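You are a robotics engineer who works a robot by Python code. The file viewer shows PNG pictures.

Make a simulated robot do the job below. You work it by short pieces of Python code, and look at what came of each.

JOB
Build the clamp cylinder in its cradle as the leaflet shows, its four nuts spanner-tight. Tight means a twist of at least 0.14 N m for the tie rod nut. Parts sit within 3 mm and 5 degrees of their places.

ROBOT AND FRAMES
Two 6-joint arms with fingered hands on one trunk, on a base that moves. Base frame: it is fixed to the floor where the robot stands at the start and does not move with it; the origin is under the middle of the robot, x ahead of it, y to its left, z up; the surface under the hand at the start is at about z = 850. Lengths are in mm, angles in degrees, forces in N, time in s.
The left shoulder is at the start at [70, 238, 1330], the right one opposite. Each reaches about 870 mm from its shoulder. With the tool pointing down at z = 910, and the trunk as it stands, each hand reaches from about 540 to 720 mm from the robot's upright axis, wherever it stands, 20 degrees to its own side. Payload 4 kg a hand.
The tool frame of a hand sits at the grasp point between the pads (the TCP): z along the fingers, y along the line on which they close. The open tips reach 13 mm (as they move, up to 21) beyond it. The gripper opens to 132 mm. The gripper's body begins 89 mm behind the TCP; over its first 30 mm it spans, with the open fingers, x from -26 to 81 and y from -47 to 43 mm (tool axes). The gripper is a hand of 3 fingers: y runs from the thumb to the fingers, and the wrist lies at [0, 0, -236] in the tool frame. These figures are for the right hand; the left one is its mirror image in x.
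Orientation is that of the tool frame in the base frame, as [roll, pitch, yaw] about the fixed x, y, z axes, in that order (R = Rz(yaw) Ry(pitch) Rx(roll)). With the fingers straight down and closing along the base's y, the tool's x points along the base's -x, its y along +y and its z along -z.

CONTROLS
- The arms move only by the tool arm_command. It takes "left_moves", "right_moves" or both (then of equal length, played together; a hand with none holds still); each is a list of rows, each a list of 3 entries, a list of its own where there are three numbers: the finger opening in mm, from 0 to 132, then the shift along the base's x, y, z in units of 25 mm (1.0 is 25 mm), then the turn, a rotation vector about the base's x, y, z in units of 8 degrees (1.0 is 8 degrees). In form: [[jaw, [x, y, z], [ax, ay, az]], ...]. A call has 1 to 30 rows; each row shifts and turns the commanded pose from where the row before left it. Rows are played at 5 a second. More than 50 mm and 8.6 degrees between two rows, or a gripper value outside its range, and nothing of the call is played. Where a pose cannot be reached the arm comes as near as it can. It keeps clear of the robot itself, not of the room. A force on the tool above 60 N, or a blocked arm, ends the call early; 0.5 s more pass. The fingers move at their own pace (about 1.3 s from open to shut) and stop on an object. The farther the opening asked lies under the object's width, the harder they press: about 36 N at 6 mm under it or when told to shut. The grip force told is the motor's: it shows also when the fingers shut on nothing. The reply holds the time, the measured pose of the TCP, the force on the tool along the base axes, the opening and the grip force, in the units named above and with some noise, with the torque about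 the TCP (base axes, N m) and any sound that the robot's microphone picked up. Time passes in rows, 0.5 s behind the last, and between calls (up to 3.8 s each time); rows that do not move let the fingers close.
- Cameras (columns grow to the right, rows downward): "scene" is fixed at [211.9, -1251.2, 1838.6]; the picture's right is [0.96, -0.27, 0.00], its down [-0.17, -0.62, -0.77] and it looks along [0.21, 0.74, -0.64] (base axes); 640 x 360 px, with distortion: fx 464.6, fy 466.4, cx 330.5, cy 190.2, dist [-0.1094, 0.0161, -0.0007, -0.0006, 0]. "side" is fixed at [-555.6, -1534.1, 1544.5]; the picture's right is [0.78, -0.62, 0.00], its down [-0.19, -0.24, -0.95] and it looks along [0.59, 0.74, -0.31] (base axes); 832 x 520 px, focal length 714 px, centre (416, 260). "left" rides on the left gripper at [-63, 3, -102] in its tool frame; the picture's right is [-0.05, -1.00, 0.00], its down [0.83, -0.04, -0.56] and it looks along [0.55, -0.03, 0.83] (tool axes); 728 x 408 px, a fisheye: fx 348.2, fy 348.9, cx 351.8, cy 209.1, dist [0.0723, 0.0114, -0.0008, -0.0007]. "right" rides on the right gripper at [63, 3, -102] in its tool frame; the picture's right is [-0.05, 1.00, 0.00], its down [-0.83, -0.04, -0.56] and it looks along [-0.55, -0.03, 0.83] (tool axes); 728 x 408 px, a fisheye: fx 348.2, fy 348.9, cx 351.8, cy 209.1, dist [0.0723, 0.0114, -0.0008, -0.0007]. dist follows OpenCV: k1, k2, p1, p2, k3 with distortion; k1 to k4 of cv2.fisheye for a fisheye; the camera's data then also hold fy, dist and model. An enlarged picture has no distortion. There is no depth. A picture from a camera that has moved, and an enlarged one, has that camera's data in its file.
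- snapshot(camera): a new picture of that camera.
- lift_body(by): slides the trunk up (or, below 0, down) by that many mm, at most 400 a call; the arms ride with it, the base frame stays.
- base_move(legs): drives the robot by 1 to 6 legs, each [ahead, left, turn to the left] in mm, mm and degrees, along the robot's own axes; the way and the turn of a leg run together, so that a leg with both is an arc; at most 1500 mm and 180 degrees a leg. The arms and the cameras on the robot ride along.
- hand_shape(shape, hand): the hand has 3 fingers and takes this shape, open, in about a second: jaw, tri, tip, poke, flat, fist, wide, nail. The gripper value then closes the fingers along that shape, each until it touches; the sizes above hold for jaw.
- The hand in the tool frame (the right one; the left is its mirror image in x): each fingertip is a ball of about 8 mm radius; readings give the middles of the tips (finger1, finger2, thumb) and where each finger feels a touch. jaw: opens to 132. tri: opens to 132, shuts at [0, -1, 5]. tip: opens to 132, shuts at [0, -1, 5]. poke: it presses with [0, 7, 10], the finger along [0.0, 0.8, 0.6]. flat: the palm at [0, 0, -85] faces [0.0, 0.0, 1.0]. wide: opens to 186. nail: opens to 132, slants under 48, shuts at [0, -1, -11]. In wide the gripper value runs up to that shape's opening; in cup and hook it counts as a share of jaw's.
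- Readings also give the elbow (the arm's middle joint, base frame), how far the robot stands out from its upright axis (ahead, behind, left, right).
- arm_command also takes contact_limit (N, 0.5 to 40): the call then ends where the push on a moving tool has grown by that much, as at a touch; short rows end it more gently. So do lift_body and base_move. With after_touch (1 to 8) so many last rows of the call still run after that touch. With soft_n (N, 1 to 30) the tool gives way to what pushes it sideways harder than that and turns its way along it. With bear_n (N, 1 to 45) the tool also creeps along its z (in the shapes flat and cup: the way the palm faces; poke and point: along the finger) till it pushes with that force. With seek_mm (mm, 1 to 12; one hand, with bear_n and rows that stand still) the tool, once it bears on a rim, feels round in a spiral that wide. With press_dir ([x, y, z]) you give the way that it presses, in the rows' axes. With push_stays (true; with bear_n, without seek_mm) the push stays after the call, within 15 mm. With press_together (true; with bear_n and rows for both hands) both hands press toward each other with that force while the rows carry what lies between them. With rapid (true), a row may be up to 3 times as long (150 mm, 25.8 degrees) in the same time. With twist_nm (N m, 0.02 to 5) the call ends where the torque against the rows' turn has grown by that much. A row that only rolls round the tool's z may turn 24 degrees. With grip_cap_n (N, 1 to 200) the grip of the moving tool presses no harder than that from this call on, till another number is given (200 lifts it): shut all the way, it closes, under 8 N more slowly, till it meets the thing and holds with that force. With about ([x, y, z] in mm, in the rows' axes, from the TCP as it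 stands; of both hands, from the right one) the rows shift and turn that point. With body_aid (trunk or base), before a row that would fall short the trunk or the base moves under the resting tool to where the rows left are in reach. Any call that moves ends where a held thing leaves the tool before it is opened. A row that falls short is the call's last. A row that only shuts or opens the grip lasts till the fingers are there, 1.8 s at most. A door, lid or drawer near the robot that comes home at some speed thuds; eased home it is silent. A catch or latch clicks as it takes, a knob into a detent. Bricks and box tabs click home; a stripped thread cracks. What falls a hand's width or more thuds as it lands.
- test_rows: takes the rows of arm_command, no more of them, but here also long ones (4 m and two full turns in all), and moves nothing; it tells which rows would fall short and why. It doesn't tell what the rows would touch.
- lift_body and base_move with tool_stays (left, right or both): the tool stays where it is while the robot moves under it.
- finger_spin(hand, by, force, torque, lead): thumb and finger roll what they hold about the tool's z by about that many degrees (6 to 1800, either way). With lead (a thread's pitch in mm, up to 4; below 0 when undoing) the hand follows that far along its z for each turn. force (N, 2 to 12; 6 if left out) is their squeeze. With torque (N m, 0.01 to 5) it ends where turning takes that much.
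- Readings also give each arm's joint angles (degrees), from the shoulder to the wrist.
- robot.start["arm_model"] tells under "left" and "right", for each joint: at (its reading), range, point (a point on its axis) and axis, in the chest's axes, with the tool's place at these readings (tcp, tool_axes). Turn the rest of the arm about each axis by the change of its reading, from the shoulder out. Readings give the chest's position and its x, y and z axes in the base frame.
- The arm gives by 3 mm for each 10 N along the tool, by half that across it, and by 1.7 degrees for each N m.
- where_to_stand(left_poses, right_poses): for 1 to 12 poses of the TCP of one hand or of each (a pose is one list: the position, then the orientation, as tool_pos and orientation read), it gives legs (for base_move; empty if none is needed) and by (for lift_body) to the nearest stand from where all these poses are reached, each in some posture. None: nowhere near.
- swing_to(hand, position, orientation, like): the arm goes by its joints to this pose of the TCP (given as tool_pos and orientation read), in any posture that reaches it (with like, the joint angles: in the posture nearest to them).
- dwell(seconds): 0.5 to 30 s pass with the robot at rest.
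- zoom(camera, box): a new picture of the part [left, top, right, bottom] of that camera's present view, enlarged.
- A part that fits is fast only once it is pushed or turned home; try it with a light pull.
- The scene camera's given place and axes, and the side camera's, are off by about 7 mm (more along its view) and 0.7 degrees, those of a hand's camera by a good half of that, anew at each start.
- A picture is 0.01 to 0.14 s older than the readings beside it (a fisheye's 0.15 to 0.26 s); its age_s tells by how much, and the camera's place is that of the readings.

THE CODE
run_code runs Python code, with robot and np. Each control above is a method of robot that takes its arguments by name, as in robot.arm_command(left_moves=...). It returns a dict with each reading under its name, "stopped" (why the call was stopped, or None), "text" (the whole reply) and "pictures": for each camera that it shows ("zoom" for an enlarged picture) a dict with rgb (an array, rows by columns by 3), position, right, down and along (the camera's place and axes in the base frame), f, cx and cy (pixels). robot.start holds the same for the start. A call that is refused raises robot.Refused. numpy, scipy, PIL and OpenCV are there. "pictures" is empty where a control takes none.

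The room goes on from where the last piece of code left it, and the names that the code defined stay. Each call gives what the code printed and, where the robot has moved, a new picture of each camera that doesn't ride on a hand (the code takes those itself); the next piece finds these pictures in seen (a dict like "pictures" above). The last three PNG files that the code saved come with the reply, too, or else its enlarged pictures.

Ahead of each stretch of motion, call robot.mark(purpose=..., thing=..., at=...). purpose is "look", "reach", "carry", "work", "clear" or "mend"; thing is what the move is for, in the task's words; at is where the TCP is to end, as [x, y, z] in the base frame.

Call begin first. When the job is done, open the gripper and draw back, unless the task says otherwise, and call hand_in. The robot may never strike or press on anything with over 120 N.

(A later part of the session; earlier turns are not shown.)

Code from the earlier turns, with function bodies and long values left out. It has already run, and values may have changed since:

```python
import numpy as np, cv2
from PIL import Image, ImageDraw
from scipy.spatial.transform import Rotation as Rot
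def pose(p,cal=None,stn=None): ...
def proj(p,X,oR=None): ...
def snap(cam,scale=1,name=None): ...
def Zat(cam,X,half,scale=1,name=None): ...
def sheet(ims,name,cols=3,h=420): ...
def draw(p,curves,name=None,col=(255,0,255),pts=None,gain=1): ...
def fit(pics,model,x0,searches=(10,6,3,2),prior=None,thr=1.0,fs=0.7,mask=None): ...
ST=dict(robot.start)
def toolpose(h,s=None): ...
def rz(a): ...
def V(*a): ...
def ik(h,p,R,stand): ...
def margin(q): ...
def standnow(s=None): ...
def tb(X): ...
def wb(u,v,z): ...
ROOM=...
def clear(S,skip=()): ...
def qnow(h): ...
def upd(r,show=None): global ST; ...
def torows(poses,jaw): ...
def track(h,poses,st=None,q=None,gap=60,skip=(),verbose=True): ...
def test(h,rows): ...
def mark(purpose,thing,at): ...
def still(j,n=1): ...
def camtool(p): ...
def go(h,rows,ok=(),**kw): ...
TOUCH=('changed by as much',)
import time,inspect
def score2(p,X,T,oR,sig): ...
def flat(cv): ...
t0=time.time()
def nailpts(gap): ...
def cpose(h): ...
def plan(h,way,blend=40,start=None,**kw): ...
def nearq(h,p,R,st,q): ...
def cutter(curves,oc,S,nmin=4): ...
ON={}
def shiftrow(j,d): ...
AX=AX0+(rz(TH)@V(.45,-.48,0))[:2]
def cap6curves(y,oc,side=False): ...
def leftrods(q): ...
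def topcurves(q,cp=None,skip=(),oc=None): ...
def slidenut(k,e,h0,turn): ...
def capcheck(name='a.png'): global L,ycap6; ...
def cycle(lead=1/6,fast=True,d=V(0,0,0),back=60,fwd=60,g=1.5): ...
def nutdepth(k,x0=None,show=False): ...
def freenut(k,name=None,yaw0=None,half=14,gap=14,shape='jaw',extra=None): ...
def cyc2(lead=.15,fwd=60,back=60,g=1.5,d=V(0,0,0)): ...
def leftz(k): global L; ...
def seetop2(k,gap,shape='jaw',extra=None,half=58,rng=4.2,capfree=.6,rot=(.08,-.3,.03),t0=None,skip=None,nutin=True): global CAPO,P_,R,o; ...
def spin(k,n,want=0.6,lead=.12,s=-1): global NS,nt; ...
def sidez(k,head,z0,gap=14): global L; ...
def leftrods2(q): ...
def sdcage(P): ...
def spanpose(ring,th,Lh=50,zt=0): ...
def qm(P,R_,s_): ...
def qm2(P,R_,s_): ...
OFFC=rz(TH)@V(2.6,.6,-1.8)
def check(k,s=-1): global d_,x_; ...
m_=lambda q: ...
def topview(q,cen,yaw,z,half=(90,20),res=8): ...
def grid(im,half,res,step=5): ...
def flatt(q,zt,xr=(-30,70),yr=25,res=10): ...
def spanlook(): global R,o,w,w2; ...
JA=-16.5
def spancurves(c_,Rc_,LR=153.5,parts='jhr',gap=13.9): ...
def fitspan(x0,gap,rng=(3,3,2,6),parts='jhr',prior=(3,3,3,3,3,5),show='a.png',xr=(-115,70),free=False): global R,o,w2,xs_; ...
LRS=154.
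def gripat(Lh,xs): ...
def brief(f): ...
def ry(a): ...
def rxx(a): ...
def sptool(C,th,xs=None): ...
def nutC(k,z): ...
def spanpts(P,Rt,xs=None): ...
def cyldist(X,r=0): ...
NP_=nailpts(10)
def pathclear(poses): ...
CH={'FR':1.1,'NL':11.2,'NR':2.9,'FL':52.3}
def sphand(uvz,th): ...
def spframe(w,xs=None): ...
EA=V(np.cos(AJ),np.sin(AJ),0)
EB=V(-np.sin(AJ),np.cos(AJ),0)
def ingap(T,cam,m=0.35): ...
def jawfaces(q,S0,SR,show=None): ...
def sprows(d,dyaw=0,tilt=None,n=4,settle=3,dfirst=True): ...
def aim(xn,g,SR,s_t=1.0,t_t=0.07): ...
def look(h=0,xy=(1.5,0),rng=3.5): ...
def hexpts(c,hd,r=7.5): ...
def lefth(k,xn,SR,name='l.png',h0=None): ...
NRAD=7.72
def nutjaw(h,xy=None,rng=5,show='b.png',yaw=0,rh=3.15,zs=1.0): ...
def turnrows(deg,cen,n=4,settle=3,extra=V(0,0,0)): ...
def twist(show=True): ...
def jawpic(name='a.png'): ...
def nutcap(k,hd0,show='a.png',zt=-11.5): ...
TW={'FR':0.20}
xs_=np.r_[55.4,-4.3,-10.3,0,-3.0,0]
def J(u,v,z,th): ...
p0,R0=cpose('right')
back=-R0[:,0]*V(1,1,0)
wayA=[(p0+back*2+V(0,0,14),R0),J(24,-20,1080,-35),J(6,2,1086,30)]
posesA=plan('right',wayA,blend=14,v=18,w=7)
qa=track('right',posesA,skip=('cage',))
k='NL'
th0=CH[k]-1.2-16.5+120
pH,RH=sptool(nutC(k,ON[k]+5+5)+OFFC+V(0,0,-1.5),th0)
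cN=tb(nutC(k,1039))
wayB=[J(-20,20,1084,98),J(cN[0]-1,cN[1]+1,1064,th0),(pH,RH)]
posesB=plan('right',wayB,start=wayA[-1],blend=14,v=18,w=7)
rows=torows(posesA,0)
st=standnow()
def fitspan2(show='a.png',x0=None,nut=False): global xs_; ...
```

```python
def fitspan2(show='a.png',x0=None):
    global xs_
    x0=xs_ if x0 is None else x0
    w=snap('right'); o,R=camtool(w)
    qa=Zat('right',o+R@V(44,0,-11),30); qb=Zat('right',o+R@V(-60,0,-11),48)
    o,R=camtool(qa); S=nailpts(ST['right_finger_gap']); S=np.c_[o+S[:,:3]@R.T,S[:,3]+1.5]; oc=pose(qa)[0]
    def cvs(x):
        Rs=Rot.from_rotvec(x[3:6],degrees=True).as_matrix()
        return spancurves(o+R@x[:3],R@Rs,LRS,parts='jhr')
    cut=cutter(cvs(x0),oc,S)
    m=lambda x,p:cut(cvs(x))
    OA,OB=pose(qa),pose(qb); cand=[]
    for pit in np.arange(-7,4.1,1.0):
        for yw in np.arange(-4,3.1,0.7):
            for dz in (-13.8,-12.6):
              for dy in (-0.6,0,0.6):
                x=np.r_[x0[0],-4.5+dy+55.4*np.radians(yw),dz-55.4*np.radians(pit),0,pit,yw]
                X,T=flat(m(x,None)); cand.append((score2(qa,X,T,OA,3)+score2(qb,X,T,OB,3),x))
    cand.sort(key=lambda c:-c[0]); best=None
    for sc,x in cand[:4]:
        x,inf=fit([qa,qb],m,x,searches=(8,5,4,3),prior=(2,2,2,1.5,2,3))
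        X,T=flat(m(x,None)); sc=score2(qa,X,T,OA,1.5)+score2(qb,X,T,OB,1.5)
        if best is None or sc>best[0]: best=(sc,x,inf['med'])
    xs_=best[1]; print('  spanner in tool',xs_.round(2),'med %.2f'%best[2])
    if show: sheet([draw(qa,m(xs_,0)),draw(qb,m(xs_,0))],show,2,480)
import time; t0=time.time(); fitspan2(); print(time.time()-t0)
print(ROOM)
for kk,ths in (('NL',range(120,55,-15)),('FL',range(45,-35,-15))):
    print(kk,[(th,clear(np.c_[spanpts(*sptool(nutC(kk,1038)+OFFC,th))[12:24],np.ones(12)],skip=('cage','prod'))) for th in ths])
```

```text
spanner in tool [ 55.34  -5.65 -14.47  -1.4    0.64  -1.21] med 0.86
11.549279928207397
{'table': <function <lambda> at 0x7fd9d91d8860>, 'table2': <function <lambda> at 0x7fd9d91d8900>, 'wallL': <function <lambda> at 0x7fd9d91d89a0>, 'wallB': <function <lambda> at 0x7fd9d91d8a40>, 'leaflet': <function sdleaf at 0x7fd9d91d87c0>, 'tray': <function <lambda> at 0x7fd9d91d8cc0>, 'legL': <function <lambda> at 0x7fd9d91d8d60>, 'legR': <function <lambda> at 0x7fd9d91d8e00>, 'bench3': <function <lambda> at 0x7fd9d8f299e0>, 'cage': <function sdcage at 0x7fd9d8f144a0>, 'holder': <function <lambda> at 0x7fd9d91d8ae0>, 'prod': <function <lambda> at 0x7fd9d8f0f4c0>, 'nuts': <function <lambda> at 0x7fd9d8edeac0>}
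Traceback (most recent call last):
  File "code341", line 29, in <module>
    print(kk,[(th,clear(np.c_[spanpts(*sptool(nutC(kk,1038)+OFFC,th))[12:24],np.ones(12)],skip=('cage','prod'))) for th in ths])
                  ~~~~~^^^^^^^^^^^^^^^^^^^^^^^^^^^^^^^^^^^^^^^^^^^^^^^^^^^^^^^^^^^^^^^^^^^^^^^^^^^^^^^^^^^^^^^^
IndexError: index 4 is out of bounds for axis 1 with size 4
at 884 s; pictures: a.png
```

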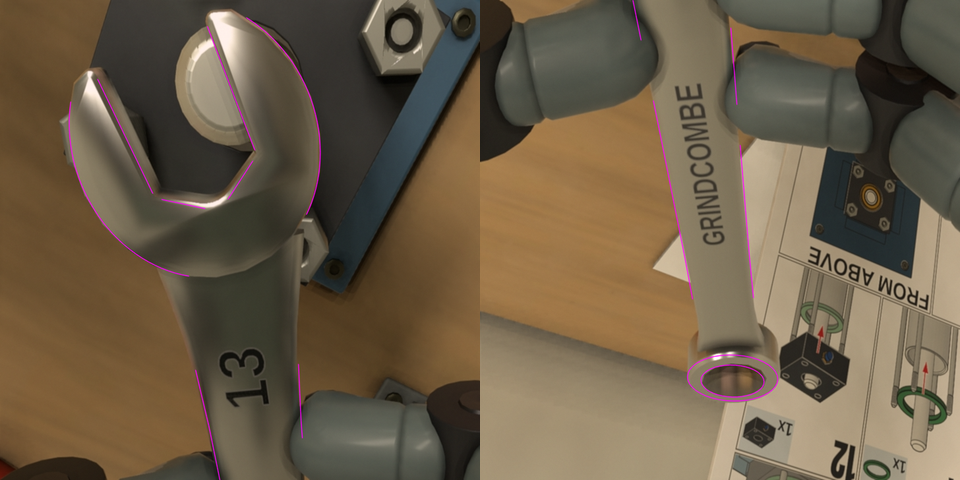

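```python
def ringclear(P,Rt):
    B=np.array([tb(x) for x in spanpts(P,Rt)[12:24]])
    return int(min(np.min(ROOM['leaflet'](B)),999))
for kk,ths in (('NL',range(120,55,-15)),('FL',range(45,-35,-15))):
    print(kk,[(th,ringclear(*sptool(nutC(kk,1038)+OFFC,th))) for th in ths])
xs_[3]=-0.5
k='NL'; th0=CH[k]-1.2-16.5+120
OFFS=OFFC+V(0,0,-2.0)
pH,RH=sptool(nutC(k,ON[k]+5+6)+OFFS,th0)
wayB=[J(-20,20,1082,98),J(cN[0]-1,cN[1]+1,1064,th0),(pH,RH)]
posesB=plan('right',wayB,blend=14,v=18,w=7); print(len(posesB)); pathclear(posesB); _=track('right',posesB,skip=('cage',))
print([ringclear(*p) for p in posesB]); test('right',torows(posesB,0))
```

```text
NL [(120, 332), (105, 300), (90, 266), (75, 231), (60, 198)]
FL [(45, 134), (30, 122), (15, 129), (0, 153), (-15, 188), (-30, 227)]
16
  spanner [19 19 19 17 16 15 14 14 13 12 12 12  8  9  8  7] 
  fingers [38 37 34 32 32 33 36 38 39 40 43 44 40 37 31 27]
  15 rows; q min [  50.   -7.   52.   -4. -110. -129.] max [  56.    5.   56.    5. -104.  -54.] end [  50.   -7.   55.   -4. -104. -129.] margin 3.7 max step 6.5 clear (42, 'prod/finger')
[161, 163, 169, 178, 191, 205, 221, 238, 255, 273, 290, 307, 319, 330, 326, 323]
  test: every row is in reach
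right fingertips at the last pose, as now bent (base frame): [[305.0, -120.0, 1043.0], [290.0, -100.0, 1043.0], [318.0, -95.0, 1044.0]]
at 884 s; pictures: scene, side
```

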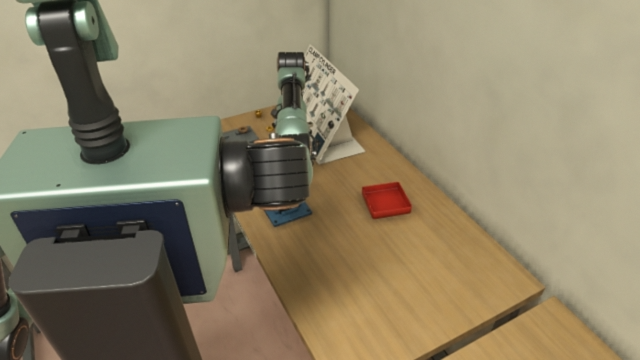

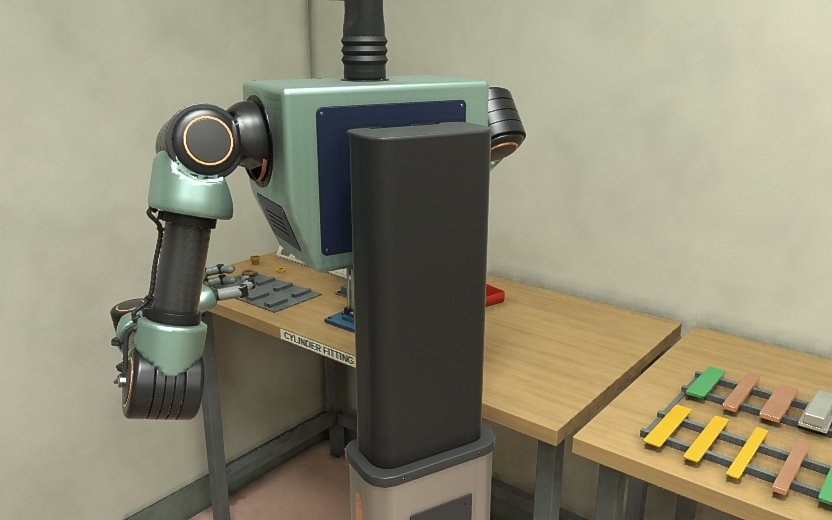

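```python
mark('carry','spanner',pH)
r=go('right',torows(posesB,0)+still(0,3))
fitspan2('a.png')
xn,g,SR=nutjaw(6,(0,0),rng=5,zs=2)
q=Zat('left',V(AX[0],AX[1],1035),40,name='l.png')
```

```text
t=887.2 right tb=[ -43.91   70.59 1031.9 ] pos=[306.8, -102.7, 1031.9] ori=[-179.8, 0.4, -55.1] F=[-0.1, 0.7, -1.0] T=[0.0, -0.01, 0.01] gap=8.3 grip=16.0 q=[  49.   -7.   57.   -4. -106. -129.]
   stopped: None | left_mean force: [-0.05, -0.16, 0.15] | right_mean force: [0.1, 0.4, -0.96] | right_touch: [[12.1, 5.8, -11.6], [-11.6, 5.9, -11.7], [-0.1, -7.6, -12.0]] | right joints allow a turn about the tool's z of: [300.0, -40.0]
  spanner in tool [ 55.46  -5.65 -12.17   2.22  -0.8   -1.03] med 0.90
  nut in spanner frame [-1.91 -1.21 11.42  5.66]  along/across jaws -1.54 -2.01  under jaws 6.4 tilt [1.3 2.5] med 0.60
at 887 s; pictures: scene, side, a.png, b.png, l.png
```

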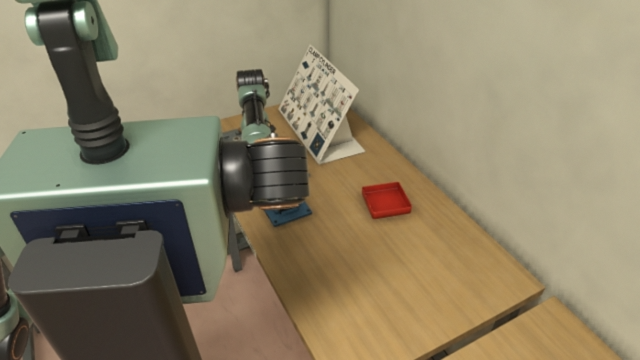

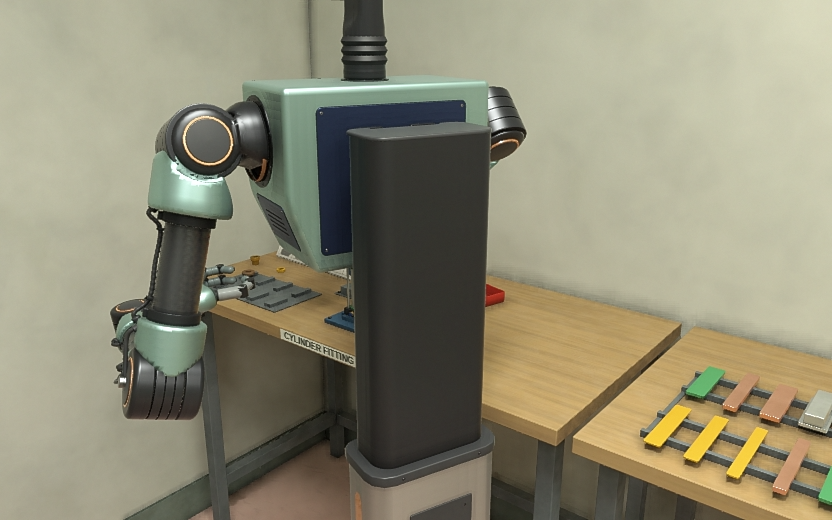

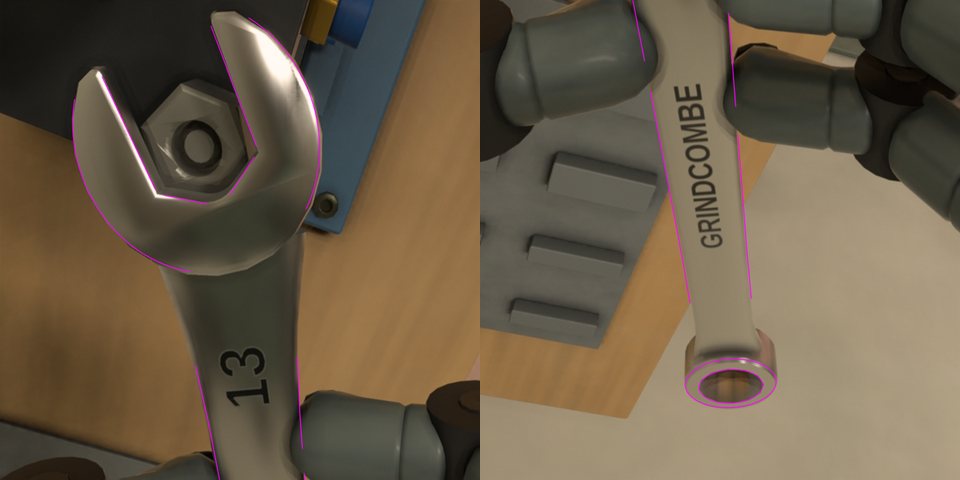

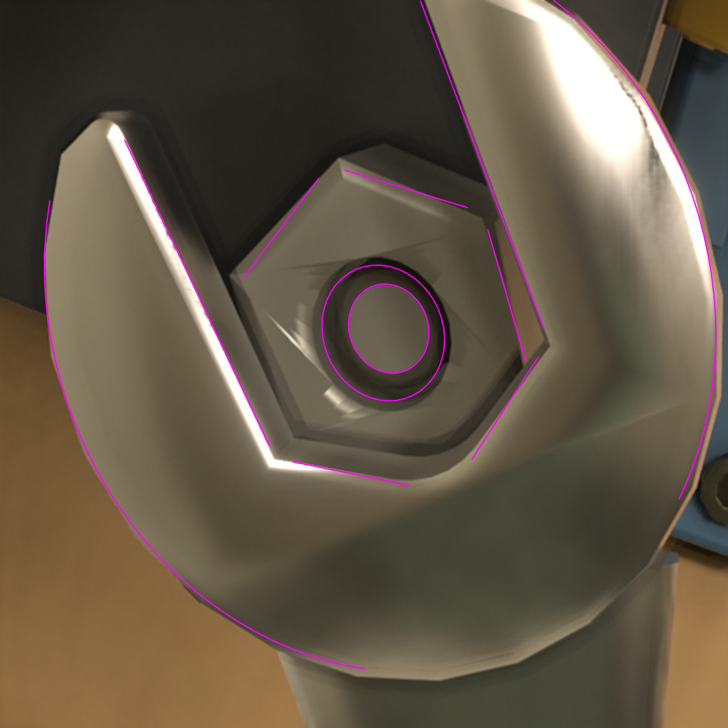

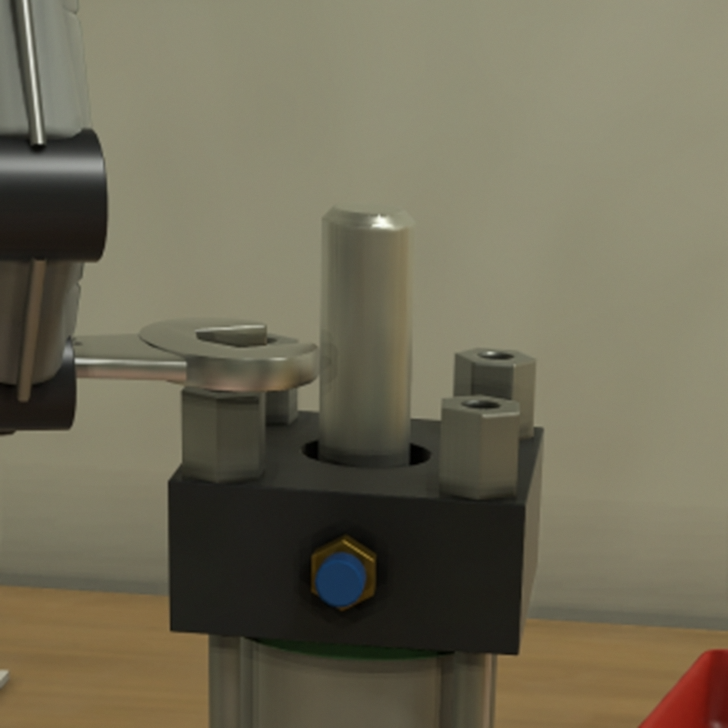

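```python
def jawflat(h,name='b.png',gain=1.6,marks=None,res=20,half=16):
    """picture laid flat on the level plane of the nut's top, jaws' axis up; the jaws' outline is drawn where it will arrive"""
    w=snap('right'); S0,SR=spframe(w)
    q=Zat('right',S0+SR@V(-1,0,3),19); S0,SR=spframe(q)
    a=SR@EA; a[2]=0; a/=np.linalg.norm(a); b=np.cross(V(0,0,-1),a)
    C=S0+SR@V(0,0,5)+V(0,0,-h)
    s,t=np.meshgrid(np.arange(half,-half,-1/res),np.arange(-half,half,1/res),indexing='ij')
    uv=proj(q,(C+s[...,None]*a+t[...,None]*b).reshape(-1,3)).reshape(*s.shape,2).astype(np.float32)
    im=cv2.remap(q['rgb'],uv[...,0],uv[...,1],cv2.INTER_CUBIC)
    im=(255*np.clip(im/255*gain,0,1)**0.8).astype(np.uint8); raw=im.copy()
    px=lambda s,t:(int(round((t+half)*res*16)),int(round((half-s)*res*16)))
    pl=[(10,-6.8),(-4,-6.8),(-7.6,0),(-4,6.95),(10,6.95)]
    cv2.polylines(im,[np.array([px(*p) for p in pl],np.int32)],False,(0,255,255),1,cv2.LINE_AA,4)
    if marks is not None:
        an=np.radians(marks[2]+np.arange(7)*60)
        cv2.polylines(im,[np.array([px(marks[0]+NRAD*np.cos(x),marks[1]+NRAD*np.sin(x)) for x in an],np.int32)],False,(255,0,255),1,cv2.LINE_AA,4)
        cv2.circle(im,px(marks[0],marks[1]),int(3.15*res*16),(255,0,255),1,cv2.LINE_AA,4)
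    if name: Image.fromarray(im).save(name)
    return raw
raw=jawflat(3,gain=1.8)
```

```text
at 887 s; pictures: b.png
```

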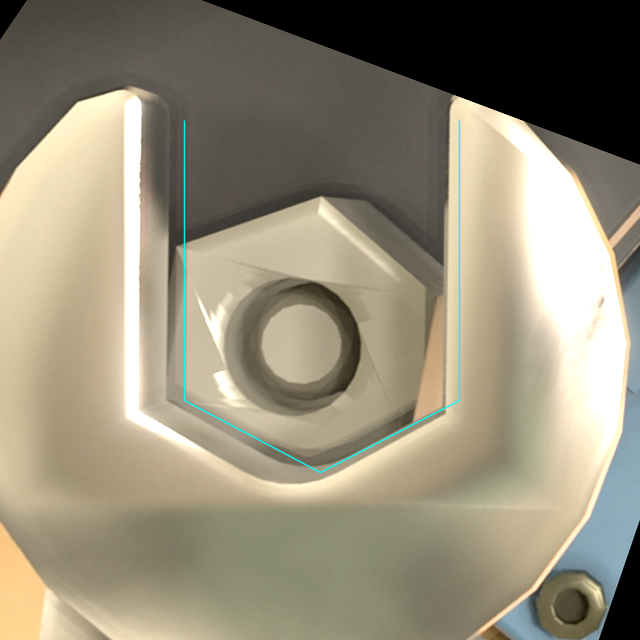

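```python
def nutjaw(h,xy=None,rng=5,show='b.png',yaw=0,yr=14,zs=1.0,gain=1.5):
    w=snap('right'); S0,SR=spframe(w)
    q=Zat('right',S0+SR@V(-1,0,3),17)
    S0,SR=spframe(q)
    OR=pose(q); cam=SR.T@(OR[0]-S0)
    up=SR.T@V(0,0,-1); Rn=Rot.align_vectors([up],[[0,0,1]])[0].as_matrix()
    def curves(x):
        c=V(x[0],x[1],x[2]); an=np.radians(JA+x[3]+np.arange(7)*60)
        H=c+np.c_[NRAD*np.cos(an),NRAD*np.sin(an),0*an+0.55]@Rn.T
        cv=[np.linspace(H[i]*0.9+H[i+1]*0.1,H[i]*0.1+H[i+1]*0.9,16) for i in range(6)]
        t=np.radians(np.arange(0,361,8))
        cv.append(c+np.c_[3.15*np.cos(t),3.15*np.sin(t),0*t+0.3]@Rn.T)
        cv.append(c+np.c_[2.07*np.cos(t),2.07*np.sin(t),0*t+2.2]@Rn.T)
        return cv
    def cutm(x,only=None):
        keep=[]
        for i,c in enumerate(curves(x)):
            if only and i not in only: continue
            ok=ingap(c,cam,0.6); j=0
            while j<len(c):
                if ok[j]:
                    e=j
                    while e<len(c) and ok[e]: e+=1
                    if e-j>=4: keep.append((i,j,e))
                    j=e
                else: j+=1
        return keep
    def sc_(y,only,sig):
        cv=curves(y); kp=cutm(y,only)
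        if not kp: return 0
        X,T=flat([S0+cv[i][a:b]@SR.T for i,a,b in kp]); return score2(q,X,T,OR,sig)*np.sqrt(len(X))
    x=np.r_[(0,0) if xy is None else xy,5+h,yaw]
    x=max((x+np.r_[dx,dy,0,0] for dx in np.arange(-rng,rng+.01,0.3) for dy in np.arange(-rng,rng+.01,0.3)),key=lambda y:sc_(y,(6,7),3))
    ray=(x[:3]-cam)/(x[2]-cam[2])
    x=max((np.r_[x[:3]+ray*dz,yaw+a] for dz in np.arange(-2,2.1,1)*zs for a in np.arange(-yr,yr+.1,1)),key=lambda y:sc_(y,range(6),2.5))
    for it in range(2):
        kp=[c for c in cutm(x) if c[0]!=6]
        m=lambda y,p:[S0+curves(y)[i][a:b]@SR.T for i,a,b in kp]
        x,inf=fit([q],m,x,searches=(6,4,3) if it==0 else (4,3),prior=(2,2,zs,4))
    g=x[:3]+up*(5-x[2])/up[2]; hh=(x[:3]-V(0,0,5))@up
    print('  nut: along/across jaws %.2f %.2f yaw %.1f under jaws %.1f'%(g@EA,g@EB,x[3],hh),'tilt',np.degrees(up[:2]).round(1),'med %.2f'%inf['med'])
    if show: jawflat(hh,show,gain,marks=(g@EA,g@EB,x[3]))
    return x,g,SR
xs_[3]=0.5
xn,g,SR=nutjaw(3.5,(-1.5,-1),rng=2)
```

```text
nut: along/across jaws -1.40 -1.90 yaw 11.0 under jaws 4.9 tilt [1.3 0.8] med 0.25
at 887 s; pictures: b.png
```

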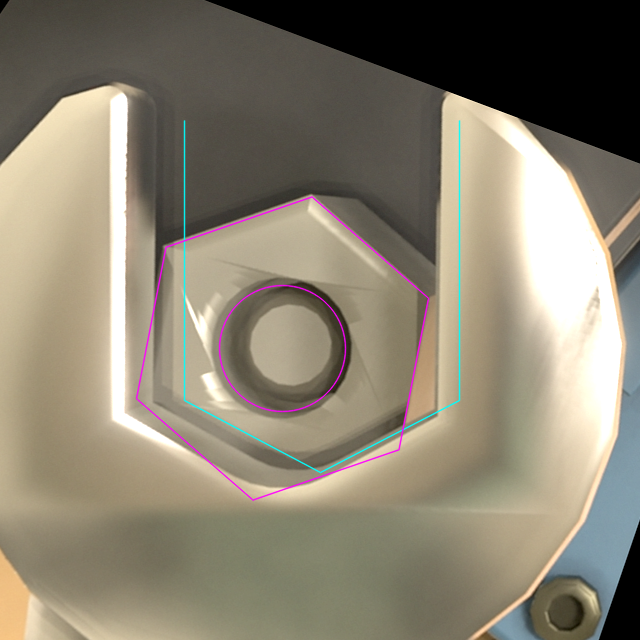

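```python
def aim(xn,g,SR,s_t=2.0,t_t=0.07,turn=True):
    dy=-xn[3] if turn else 0
    d=SR@V(g[0],g[1],0)-rz(dy)@SR@(s_t*EA+t_t*EB); d[2]=0
    return d,dy,np.degrees(np.cross(SR[:,2],V(0,0,-1)))
def sprows(d,dyaw=0,tilt=None,n=4,settle=3):
    o,R=toolpose('right'); rv=V(0,0,dyaw)+(0 if tilt is None else tilt); c=R@xs_[:3]
    f=0.5-0.5*np.cos(np.pi*np.arange(n+1)/n)
    P=[np.asarray(d,float)*x+c-Rot.from_rotvec(rv*x,degrees=True).as_matrix()@c for x in f]
    return [[0.0,list(map(float,(P[i+1]-P[i])/25)),list(map(float,rv*(f[i+1]-f[i])/8))] for i in range(n)]+still(0,settle)
d,dy,tilt=aim(xn,g+0.2*EB,SR); print(d,dy,tilt)
mark('reach','tie rod nut',cpose('right')[0]+d+V(0,0,-10))
r=go('right',sprows(d*0.9+V(0,0,-2.0),dy,tilt*0.7,n=5),ok=TOUCH)
fitspan2('a.png'); xs_[3]=0.3
xn,g,SR=nutjaw(1.5,(1.5,-0.5),rng=3.6,yr=5)
q=Zat('left',V(AX[0],AX[1],1035),40,name='l.png')
```

```text
[-1.33  3.75  0.  ] -11.02064735968023 [-1.51 -0.14 -0.  ]
t=888.9 right tb=[ -35.67   77.26 1028.  ] pos=[313.4, -94.4, 1028.0] ori=[179.9, -0.4, -66.3] F=[-0.5, 0.1, -0.7] T=[0.0, -0.03, 0.03] gap=8.3 grip=15.5 q=[  52.   -6.   51.   -4. -104. -118.]
   stopped: None | left_mean force: [-0.08, 0.03, -0.1] | right_mean force: [-0.16, 0.87, -0.72] | right_touch: [[12.6, 6.3, -11.8], [-12.2, 5.7, -11.4], [-0.1, -7.7, -12.3]] | right joints allow a turn about the tool's z of: [290.0, -50.0]
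  spanner in tool [ 55.18  -5.58 -12.44   2.    -0.61  -0.99] med 0.70
  nut: along/across jaws 2.19 0.22 yaw -0.2 under jaws 1.1 tilt [0.3 0.1] med 0.27
at 889 s; pictures: scene, side, a.png, b.png, l.png
```

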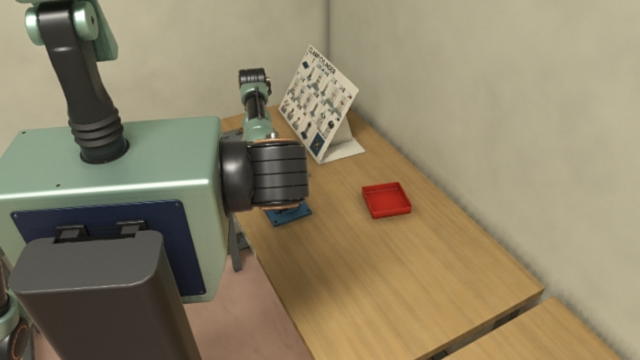

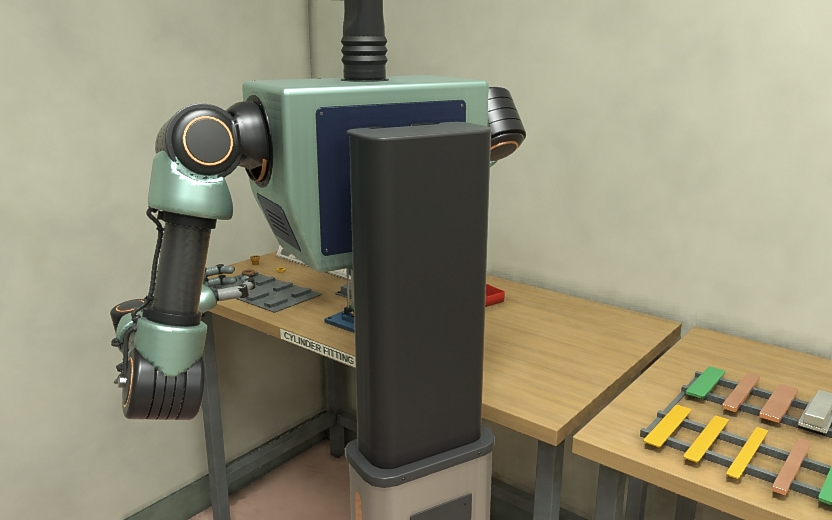

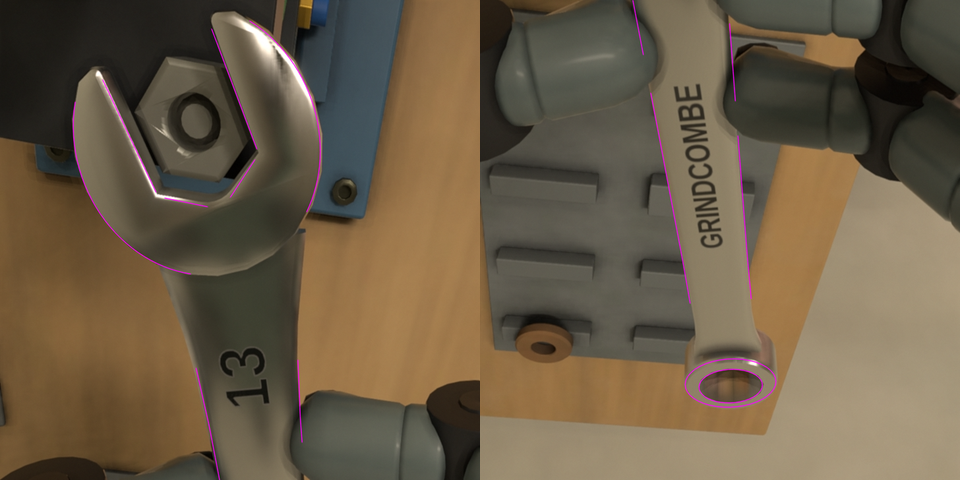

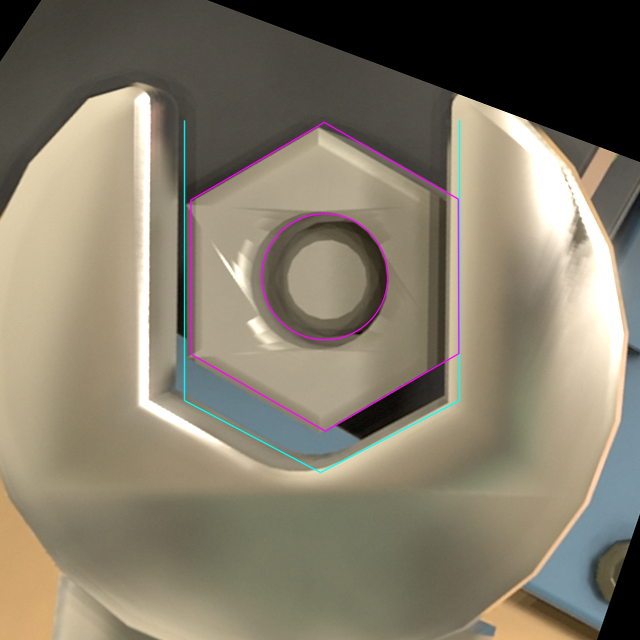

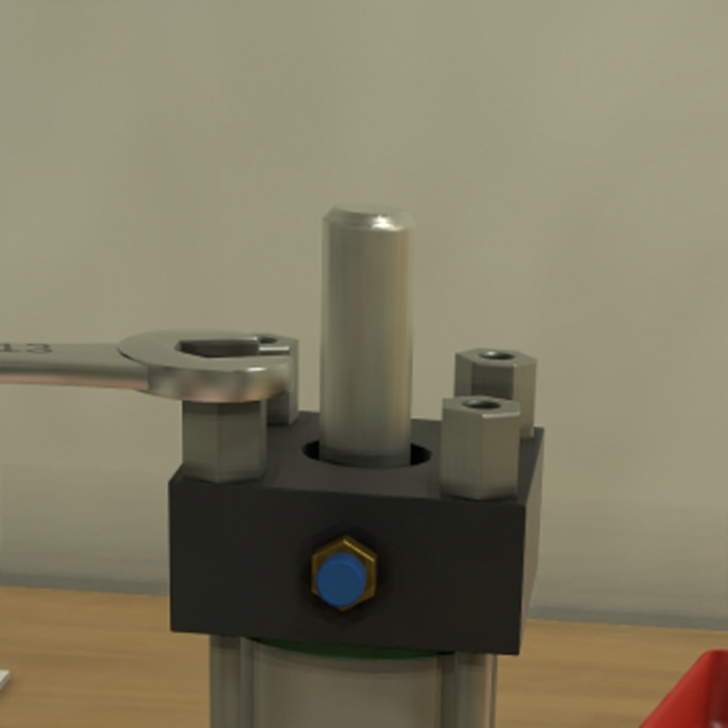

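```python
d,dy,tilt=aim(xn,g,SR,s_t=2.19,t_t=0.0,turn=False)
rows=[shiftrow(0,V(0,0,-z)+d*f) for z,f in ((0.8,.7),(1.2,.3),(1.8,0),(2.0,0),(1.5,0))]+still(0,3)
r=go('right',rows,ok=TOUCH,contact_limit=2.0)
NC=V(57.3,-6.2,-12); twist(); jawpic()
```

```text
t=890.7 right tb=[ -35.36   76.79 1021.6 ] pos=[313.8, -94.8, 1021.6] ori=[179.9, -0.4, -66.3] F=[-0.4, 0.5, 0.1] T=[0.02, -0.01, 0.0] gap=8.4 grip=15.6 q=[  52.   -6.   50.   -4. -102. -118.]
   stopped: None | left_mean force: [0.02, 0.13, 0.0] | right_mean force: [-0.14, -0.04, -0.57] | right_touch: [[12.4, 6.1, -11.1], [-12.5, 6.0, -11.5], [-0.2, -7.4, -12.0]] | right joints allow a turn about the tool's z of: [290.0, -50.0]
  twist 0.008 (couple 0.000, sideways 0.14 N, along -0.02 N, z -0.57) heading 101.2 [[11.4, 11.5, -10.9], [-13.0, 11.1, -10.8], [-0.4, -13.9, -12.0]]
at 891 s; pictures: scene, side, a.png
```

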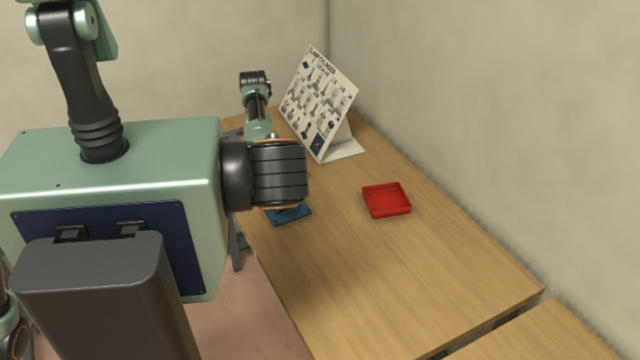

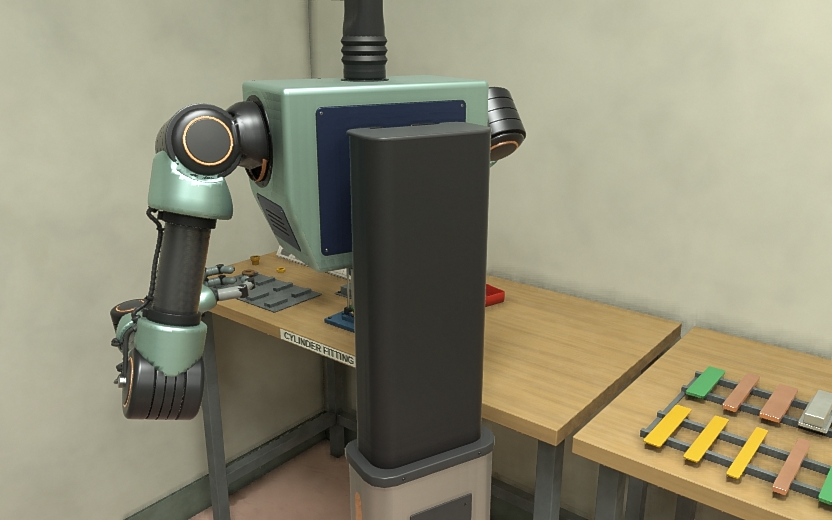

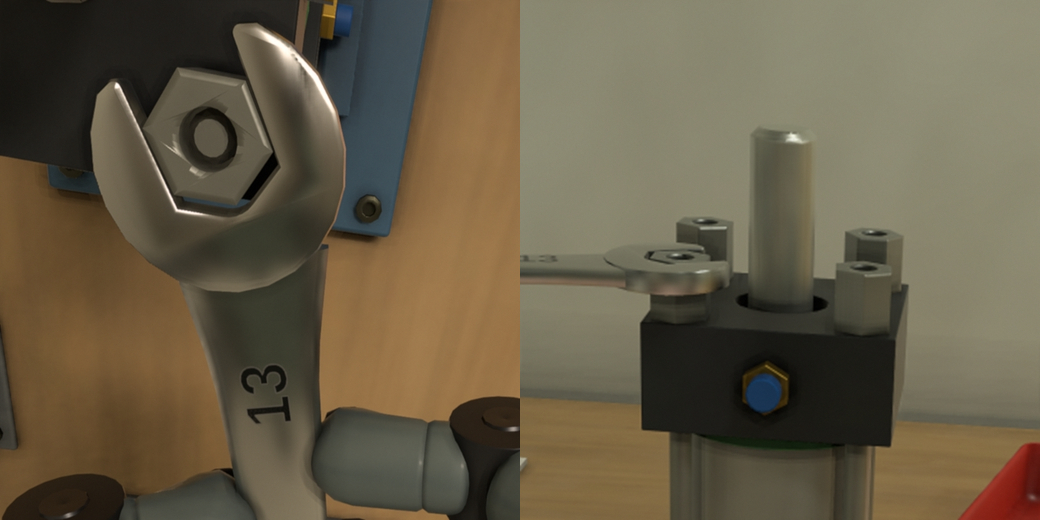

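```python
print([(th,int(cyldist((lambda P,Rt:P+NP_[:,:3]@Rt.T)(*sptool(nutC('NL',1038)+OFFC,th)),NP_[:,3]))) for th in range(100,25,-10)])
mark('work','tie rod nut',cpose('right')[0]+(lambda c:c-rz(-40)@c)(toolpose('right')[1]@NC))
r=go('right',turnrows(-22,NC*V(0.92,1,1),n=9,settle=3),ok=TOUCH+('torque','twist'),twist_nm=0.2)
twist(); nutcap('NL',-15); q=Zat('left',V(AX[0],AX[1],1030),40,name='l.png')
```

```text
[(100, 25), (90, 26), (80, 28), (70, 21), (60, 14), (50, 8), (40, 3), (30, 0)]
t=894.8 right tb=[ -15.82   79.01 1021.8 ] pos=[332.4, -88.4, 1021.8] ori=[179.8, -0.4, -87.8] F=[-2.7, -0.1, -0.8] T=[-0.02, 0.03, 0.1] gap=8.2 grip=15.7 q=[  54.   -4.   46.   -2. -101.  -98.]
   stopped: None | left_mean force: [-0.4, 0.05, -0.32] | right_mean force: [-3.06, -0.23, -1.47] | right_touch: [[10.8, 5.4, -11.6], [-12.5, 8.6, -10.3], [1.4, -8.2, -12.1]] | right joints allow a turn about the tool's z of: [270.0, -70.0]
  twist 0.276 (couple 0.100, sideways 3.06 N, along 0.10 N, z -1.47) heading 79.7 [[11.4, 11.5, -10.9], [-10.7, 11.9, -9.8], [-0.4, -13.9, -12.0]]
  nut heading -13.7 cap yaw -1.8 (edges 7.0 12.3) -> against cap -11.9; nut in tool [ 60.9  -9.2 -10.6] med 1.17 0.06
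at 895 s; pictures: scene, side, a.png, l.png
```

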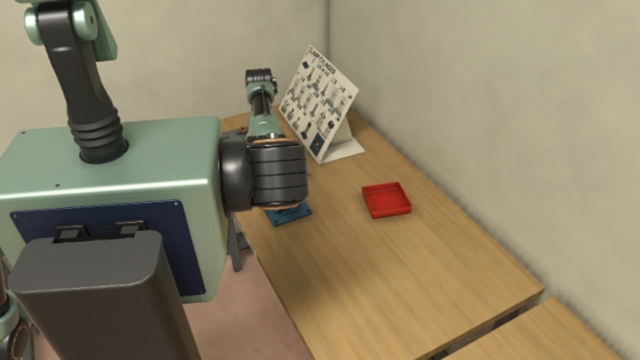

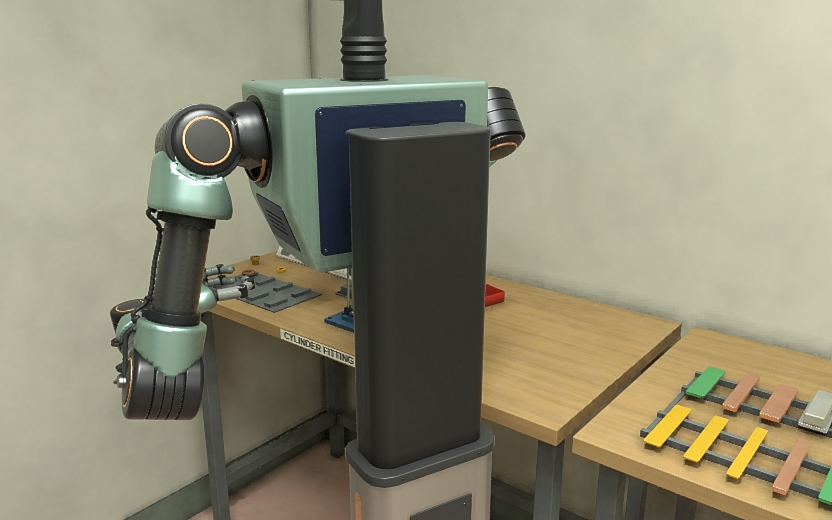

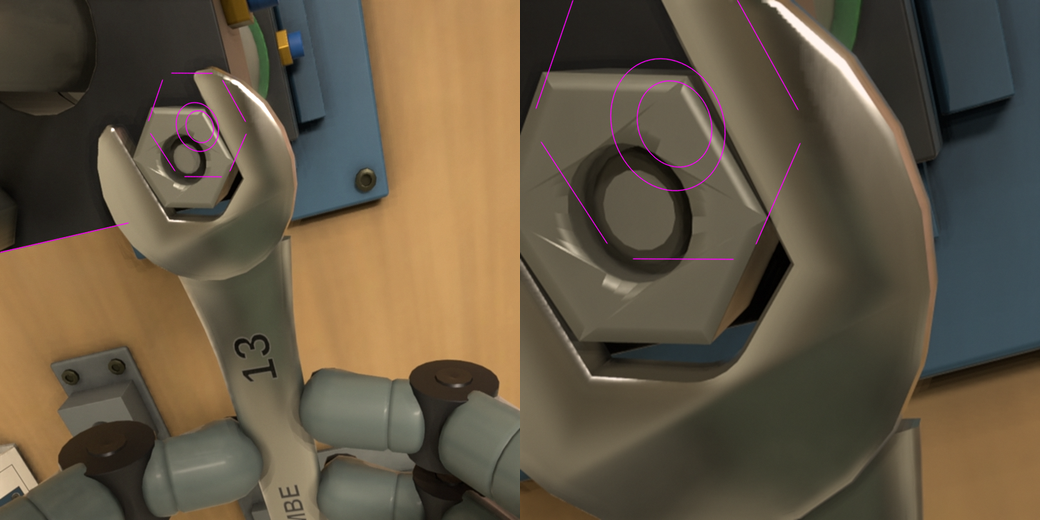

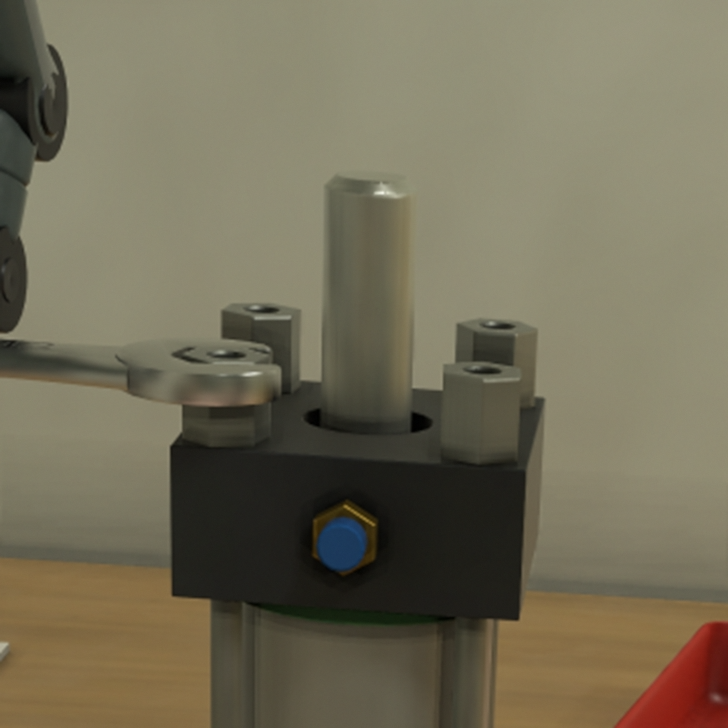

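```python
NC=V(55.8,-12,-12); nutcap('NL',-12,zt=-12.5); twist()
```

```text
nut heading -15.1 cap yaw -1.8 (edges 9.0 8.3) -> against cap -13.3; nut in tool [ 57.  -11.5 -14.3] med 1.32 0.06
  twist 0.272 (couple 0.100, sideways 3.06 N, along 0.10 N, z -1.47) heading 79.7 [[11.4, 11.5, -10.9], [-10.7, 11.9, -9.8], [-0.4, -13.9, -12.0]]
at 895 s; pictures: a.png
```

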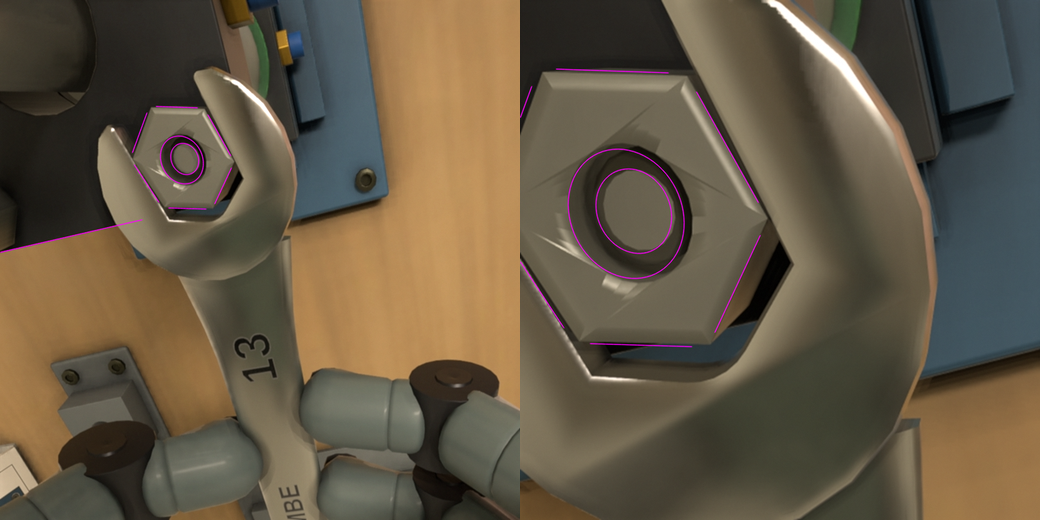

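```python
TW['NL']=0.27; CH['NL']=-15.0
NC=V(56.8,-11.3,-12)
r=go('right',turnrows(9,NC*V(0.7,1,1),n=5,settle=2),ok=TOUCH)
NC=V(57.3,-7,-12); twist(); jawpic()
```

```text
t=896.3 right tb=[ -20.56   78.42 1021.3 ] pos=[327.9, -90.0, 1021.3] ori=[179.9, -0.5, -79.3] F=[-1.4, 0.6, 0.1] T=[-0.01, -0.01, -0.02] gap=7.9 grip=15.2 q=[  54.   -4.   47.   -2. -101. -106.]
   stopped: None | left_mean force: [0.29, 0.09, 0.14] | right_mean force: [-1.28, 1.59, -0.47] | right_touch: [[12.0, 6.2, -10.5], [-12.6, 6.0, -10.8], [-0.1, -8.0, -12.1]] | right joints allow a turn about the tool's z of: [270.0, -60.0]
  twist 0.022 (couple -0.020, sideways 0.96 N, along -1.80 N, z -0.47) heading 88.2 [[12.3, 11.0, -9.9], [-11.2, 11.8, -10.4], [-0.4, -13.9, -12.0]]
at 896 s; pictures: scene, side, a.png
```

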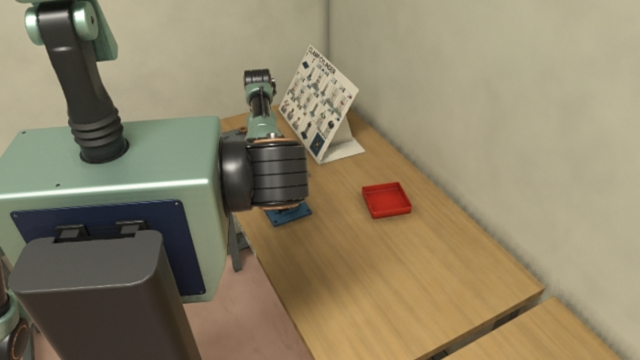

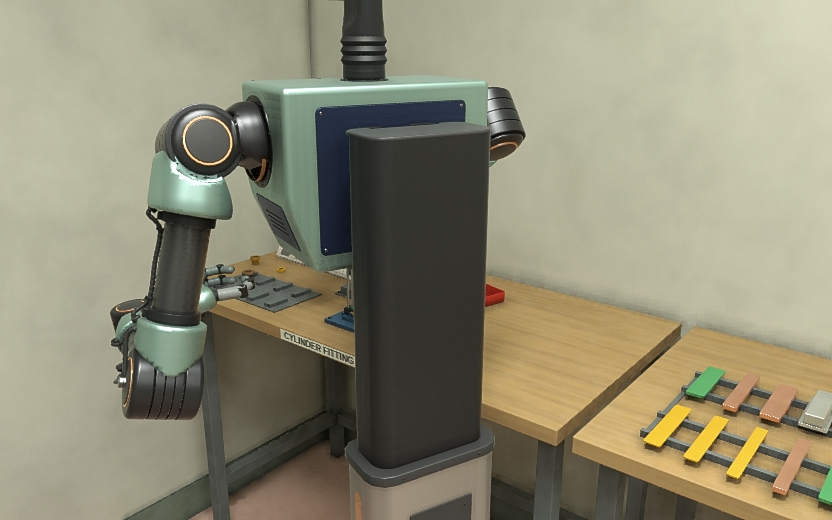

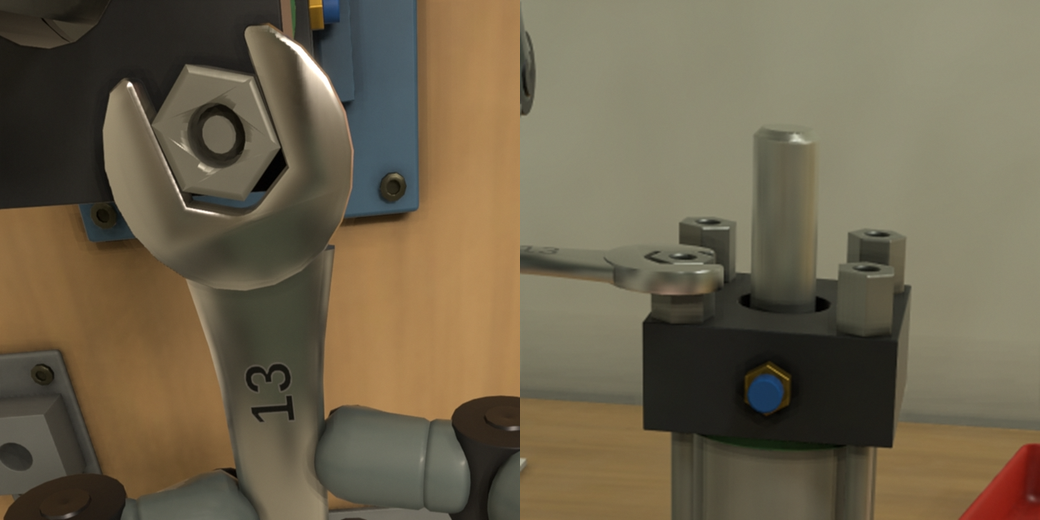

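```python
xs_=np.r_[55.3,-5.0,-12.4,0.3,-0.6,-0.5]
OFFS=OFFC+V(0,0,-1.0)
p0,R0=cpose('right'); back=-R0[:,0]*V(1,1,0); c=R0@NC
k='FL'; th0=CH[k]-1.8-16.5; cN=tb(nutC(k,1039))
Ra=rz(2.2)@R0; pa=p0+c-rz(2.2)@c+back*1.8+R0[:,1]*V(1,1,0)*0.6+V(0,0,1)
pH,RH=sptool(nutC(k,ON[k]+5+6)+OFFS,th0)
way=[(pa,Ra),(pa+back*1.5+V(0,0,14),Ra),J(-21,22,1078,72),J(18,19,1079,th0+2),J(cN[0]+0.5,cN[1]+0.5,1064,th0),(pH,RH)]
poses=plan('right',way,blend=[1.5,8,12,12,6] if False else 10,v=16,w=6.5); print(len(poses)); pathclear(poses); _=track('right',poses,skip=('cage',))
for P,Rt in poses[:5]: print(np.round(P-p0,1))
test('right',torows(poses,0))
```

```text
15
  spanner [ 3  2  4 11 10 10  8  7  7  8  8  8  8  8  7] 
  fingers [29 31 35 39 40 44 43 41 39 41 40 41 36 31 28]
  14 rows; q min [  56.   -5.   38.   -3. -105. -108.] max [ 60.   5.  46.   3. -98. -58.] end [ 59.   5.  38.   3. -98. -58.] margin 5.8 max step 5.8 clear (48, 'prod/cam')
[0. 0. 0.]
[-2.5  0.9  1.8]
[-3.1  2.  11.6]
[ 1.7  2.  21.9]
[ 8.   1.6 30.5]
  test: every row is in reach
right fingertips at the last pose, as now bent (base frame): [[402.0, -94.0, 1044.0], [420.0, -78.0, 1045.0], [430.0, -104.0, 1046.0]]
at 896 s; pictures: scene, side
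```

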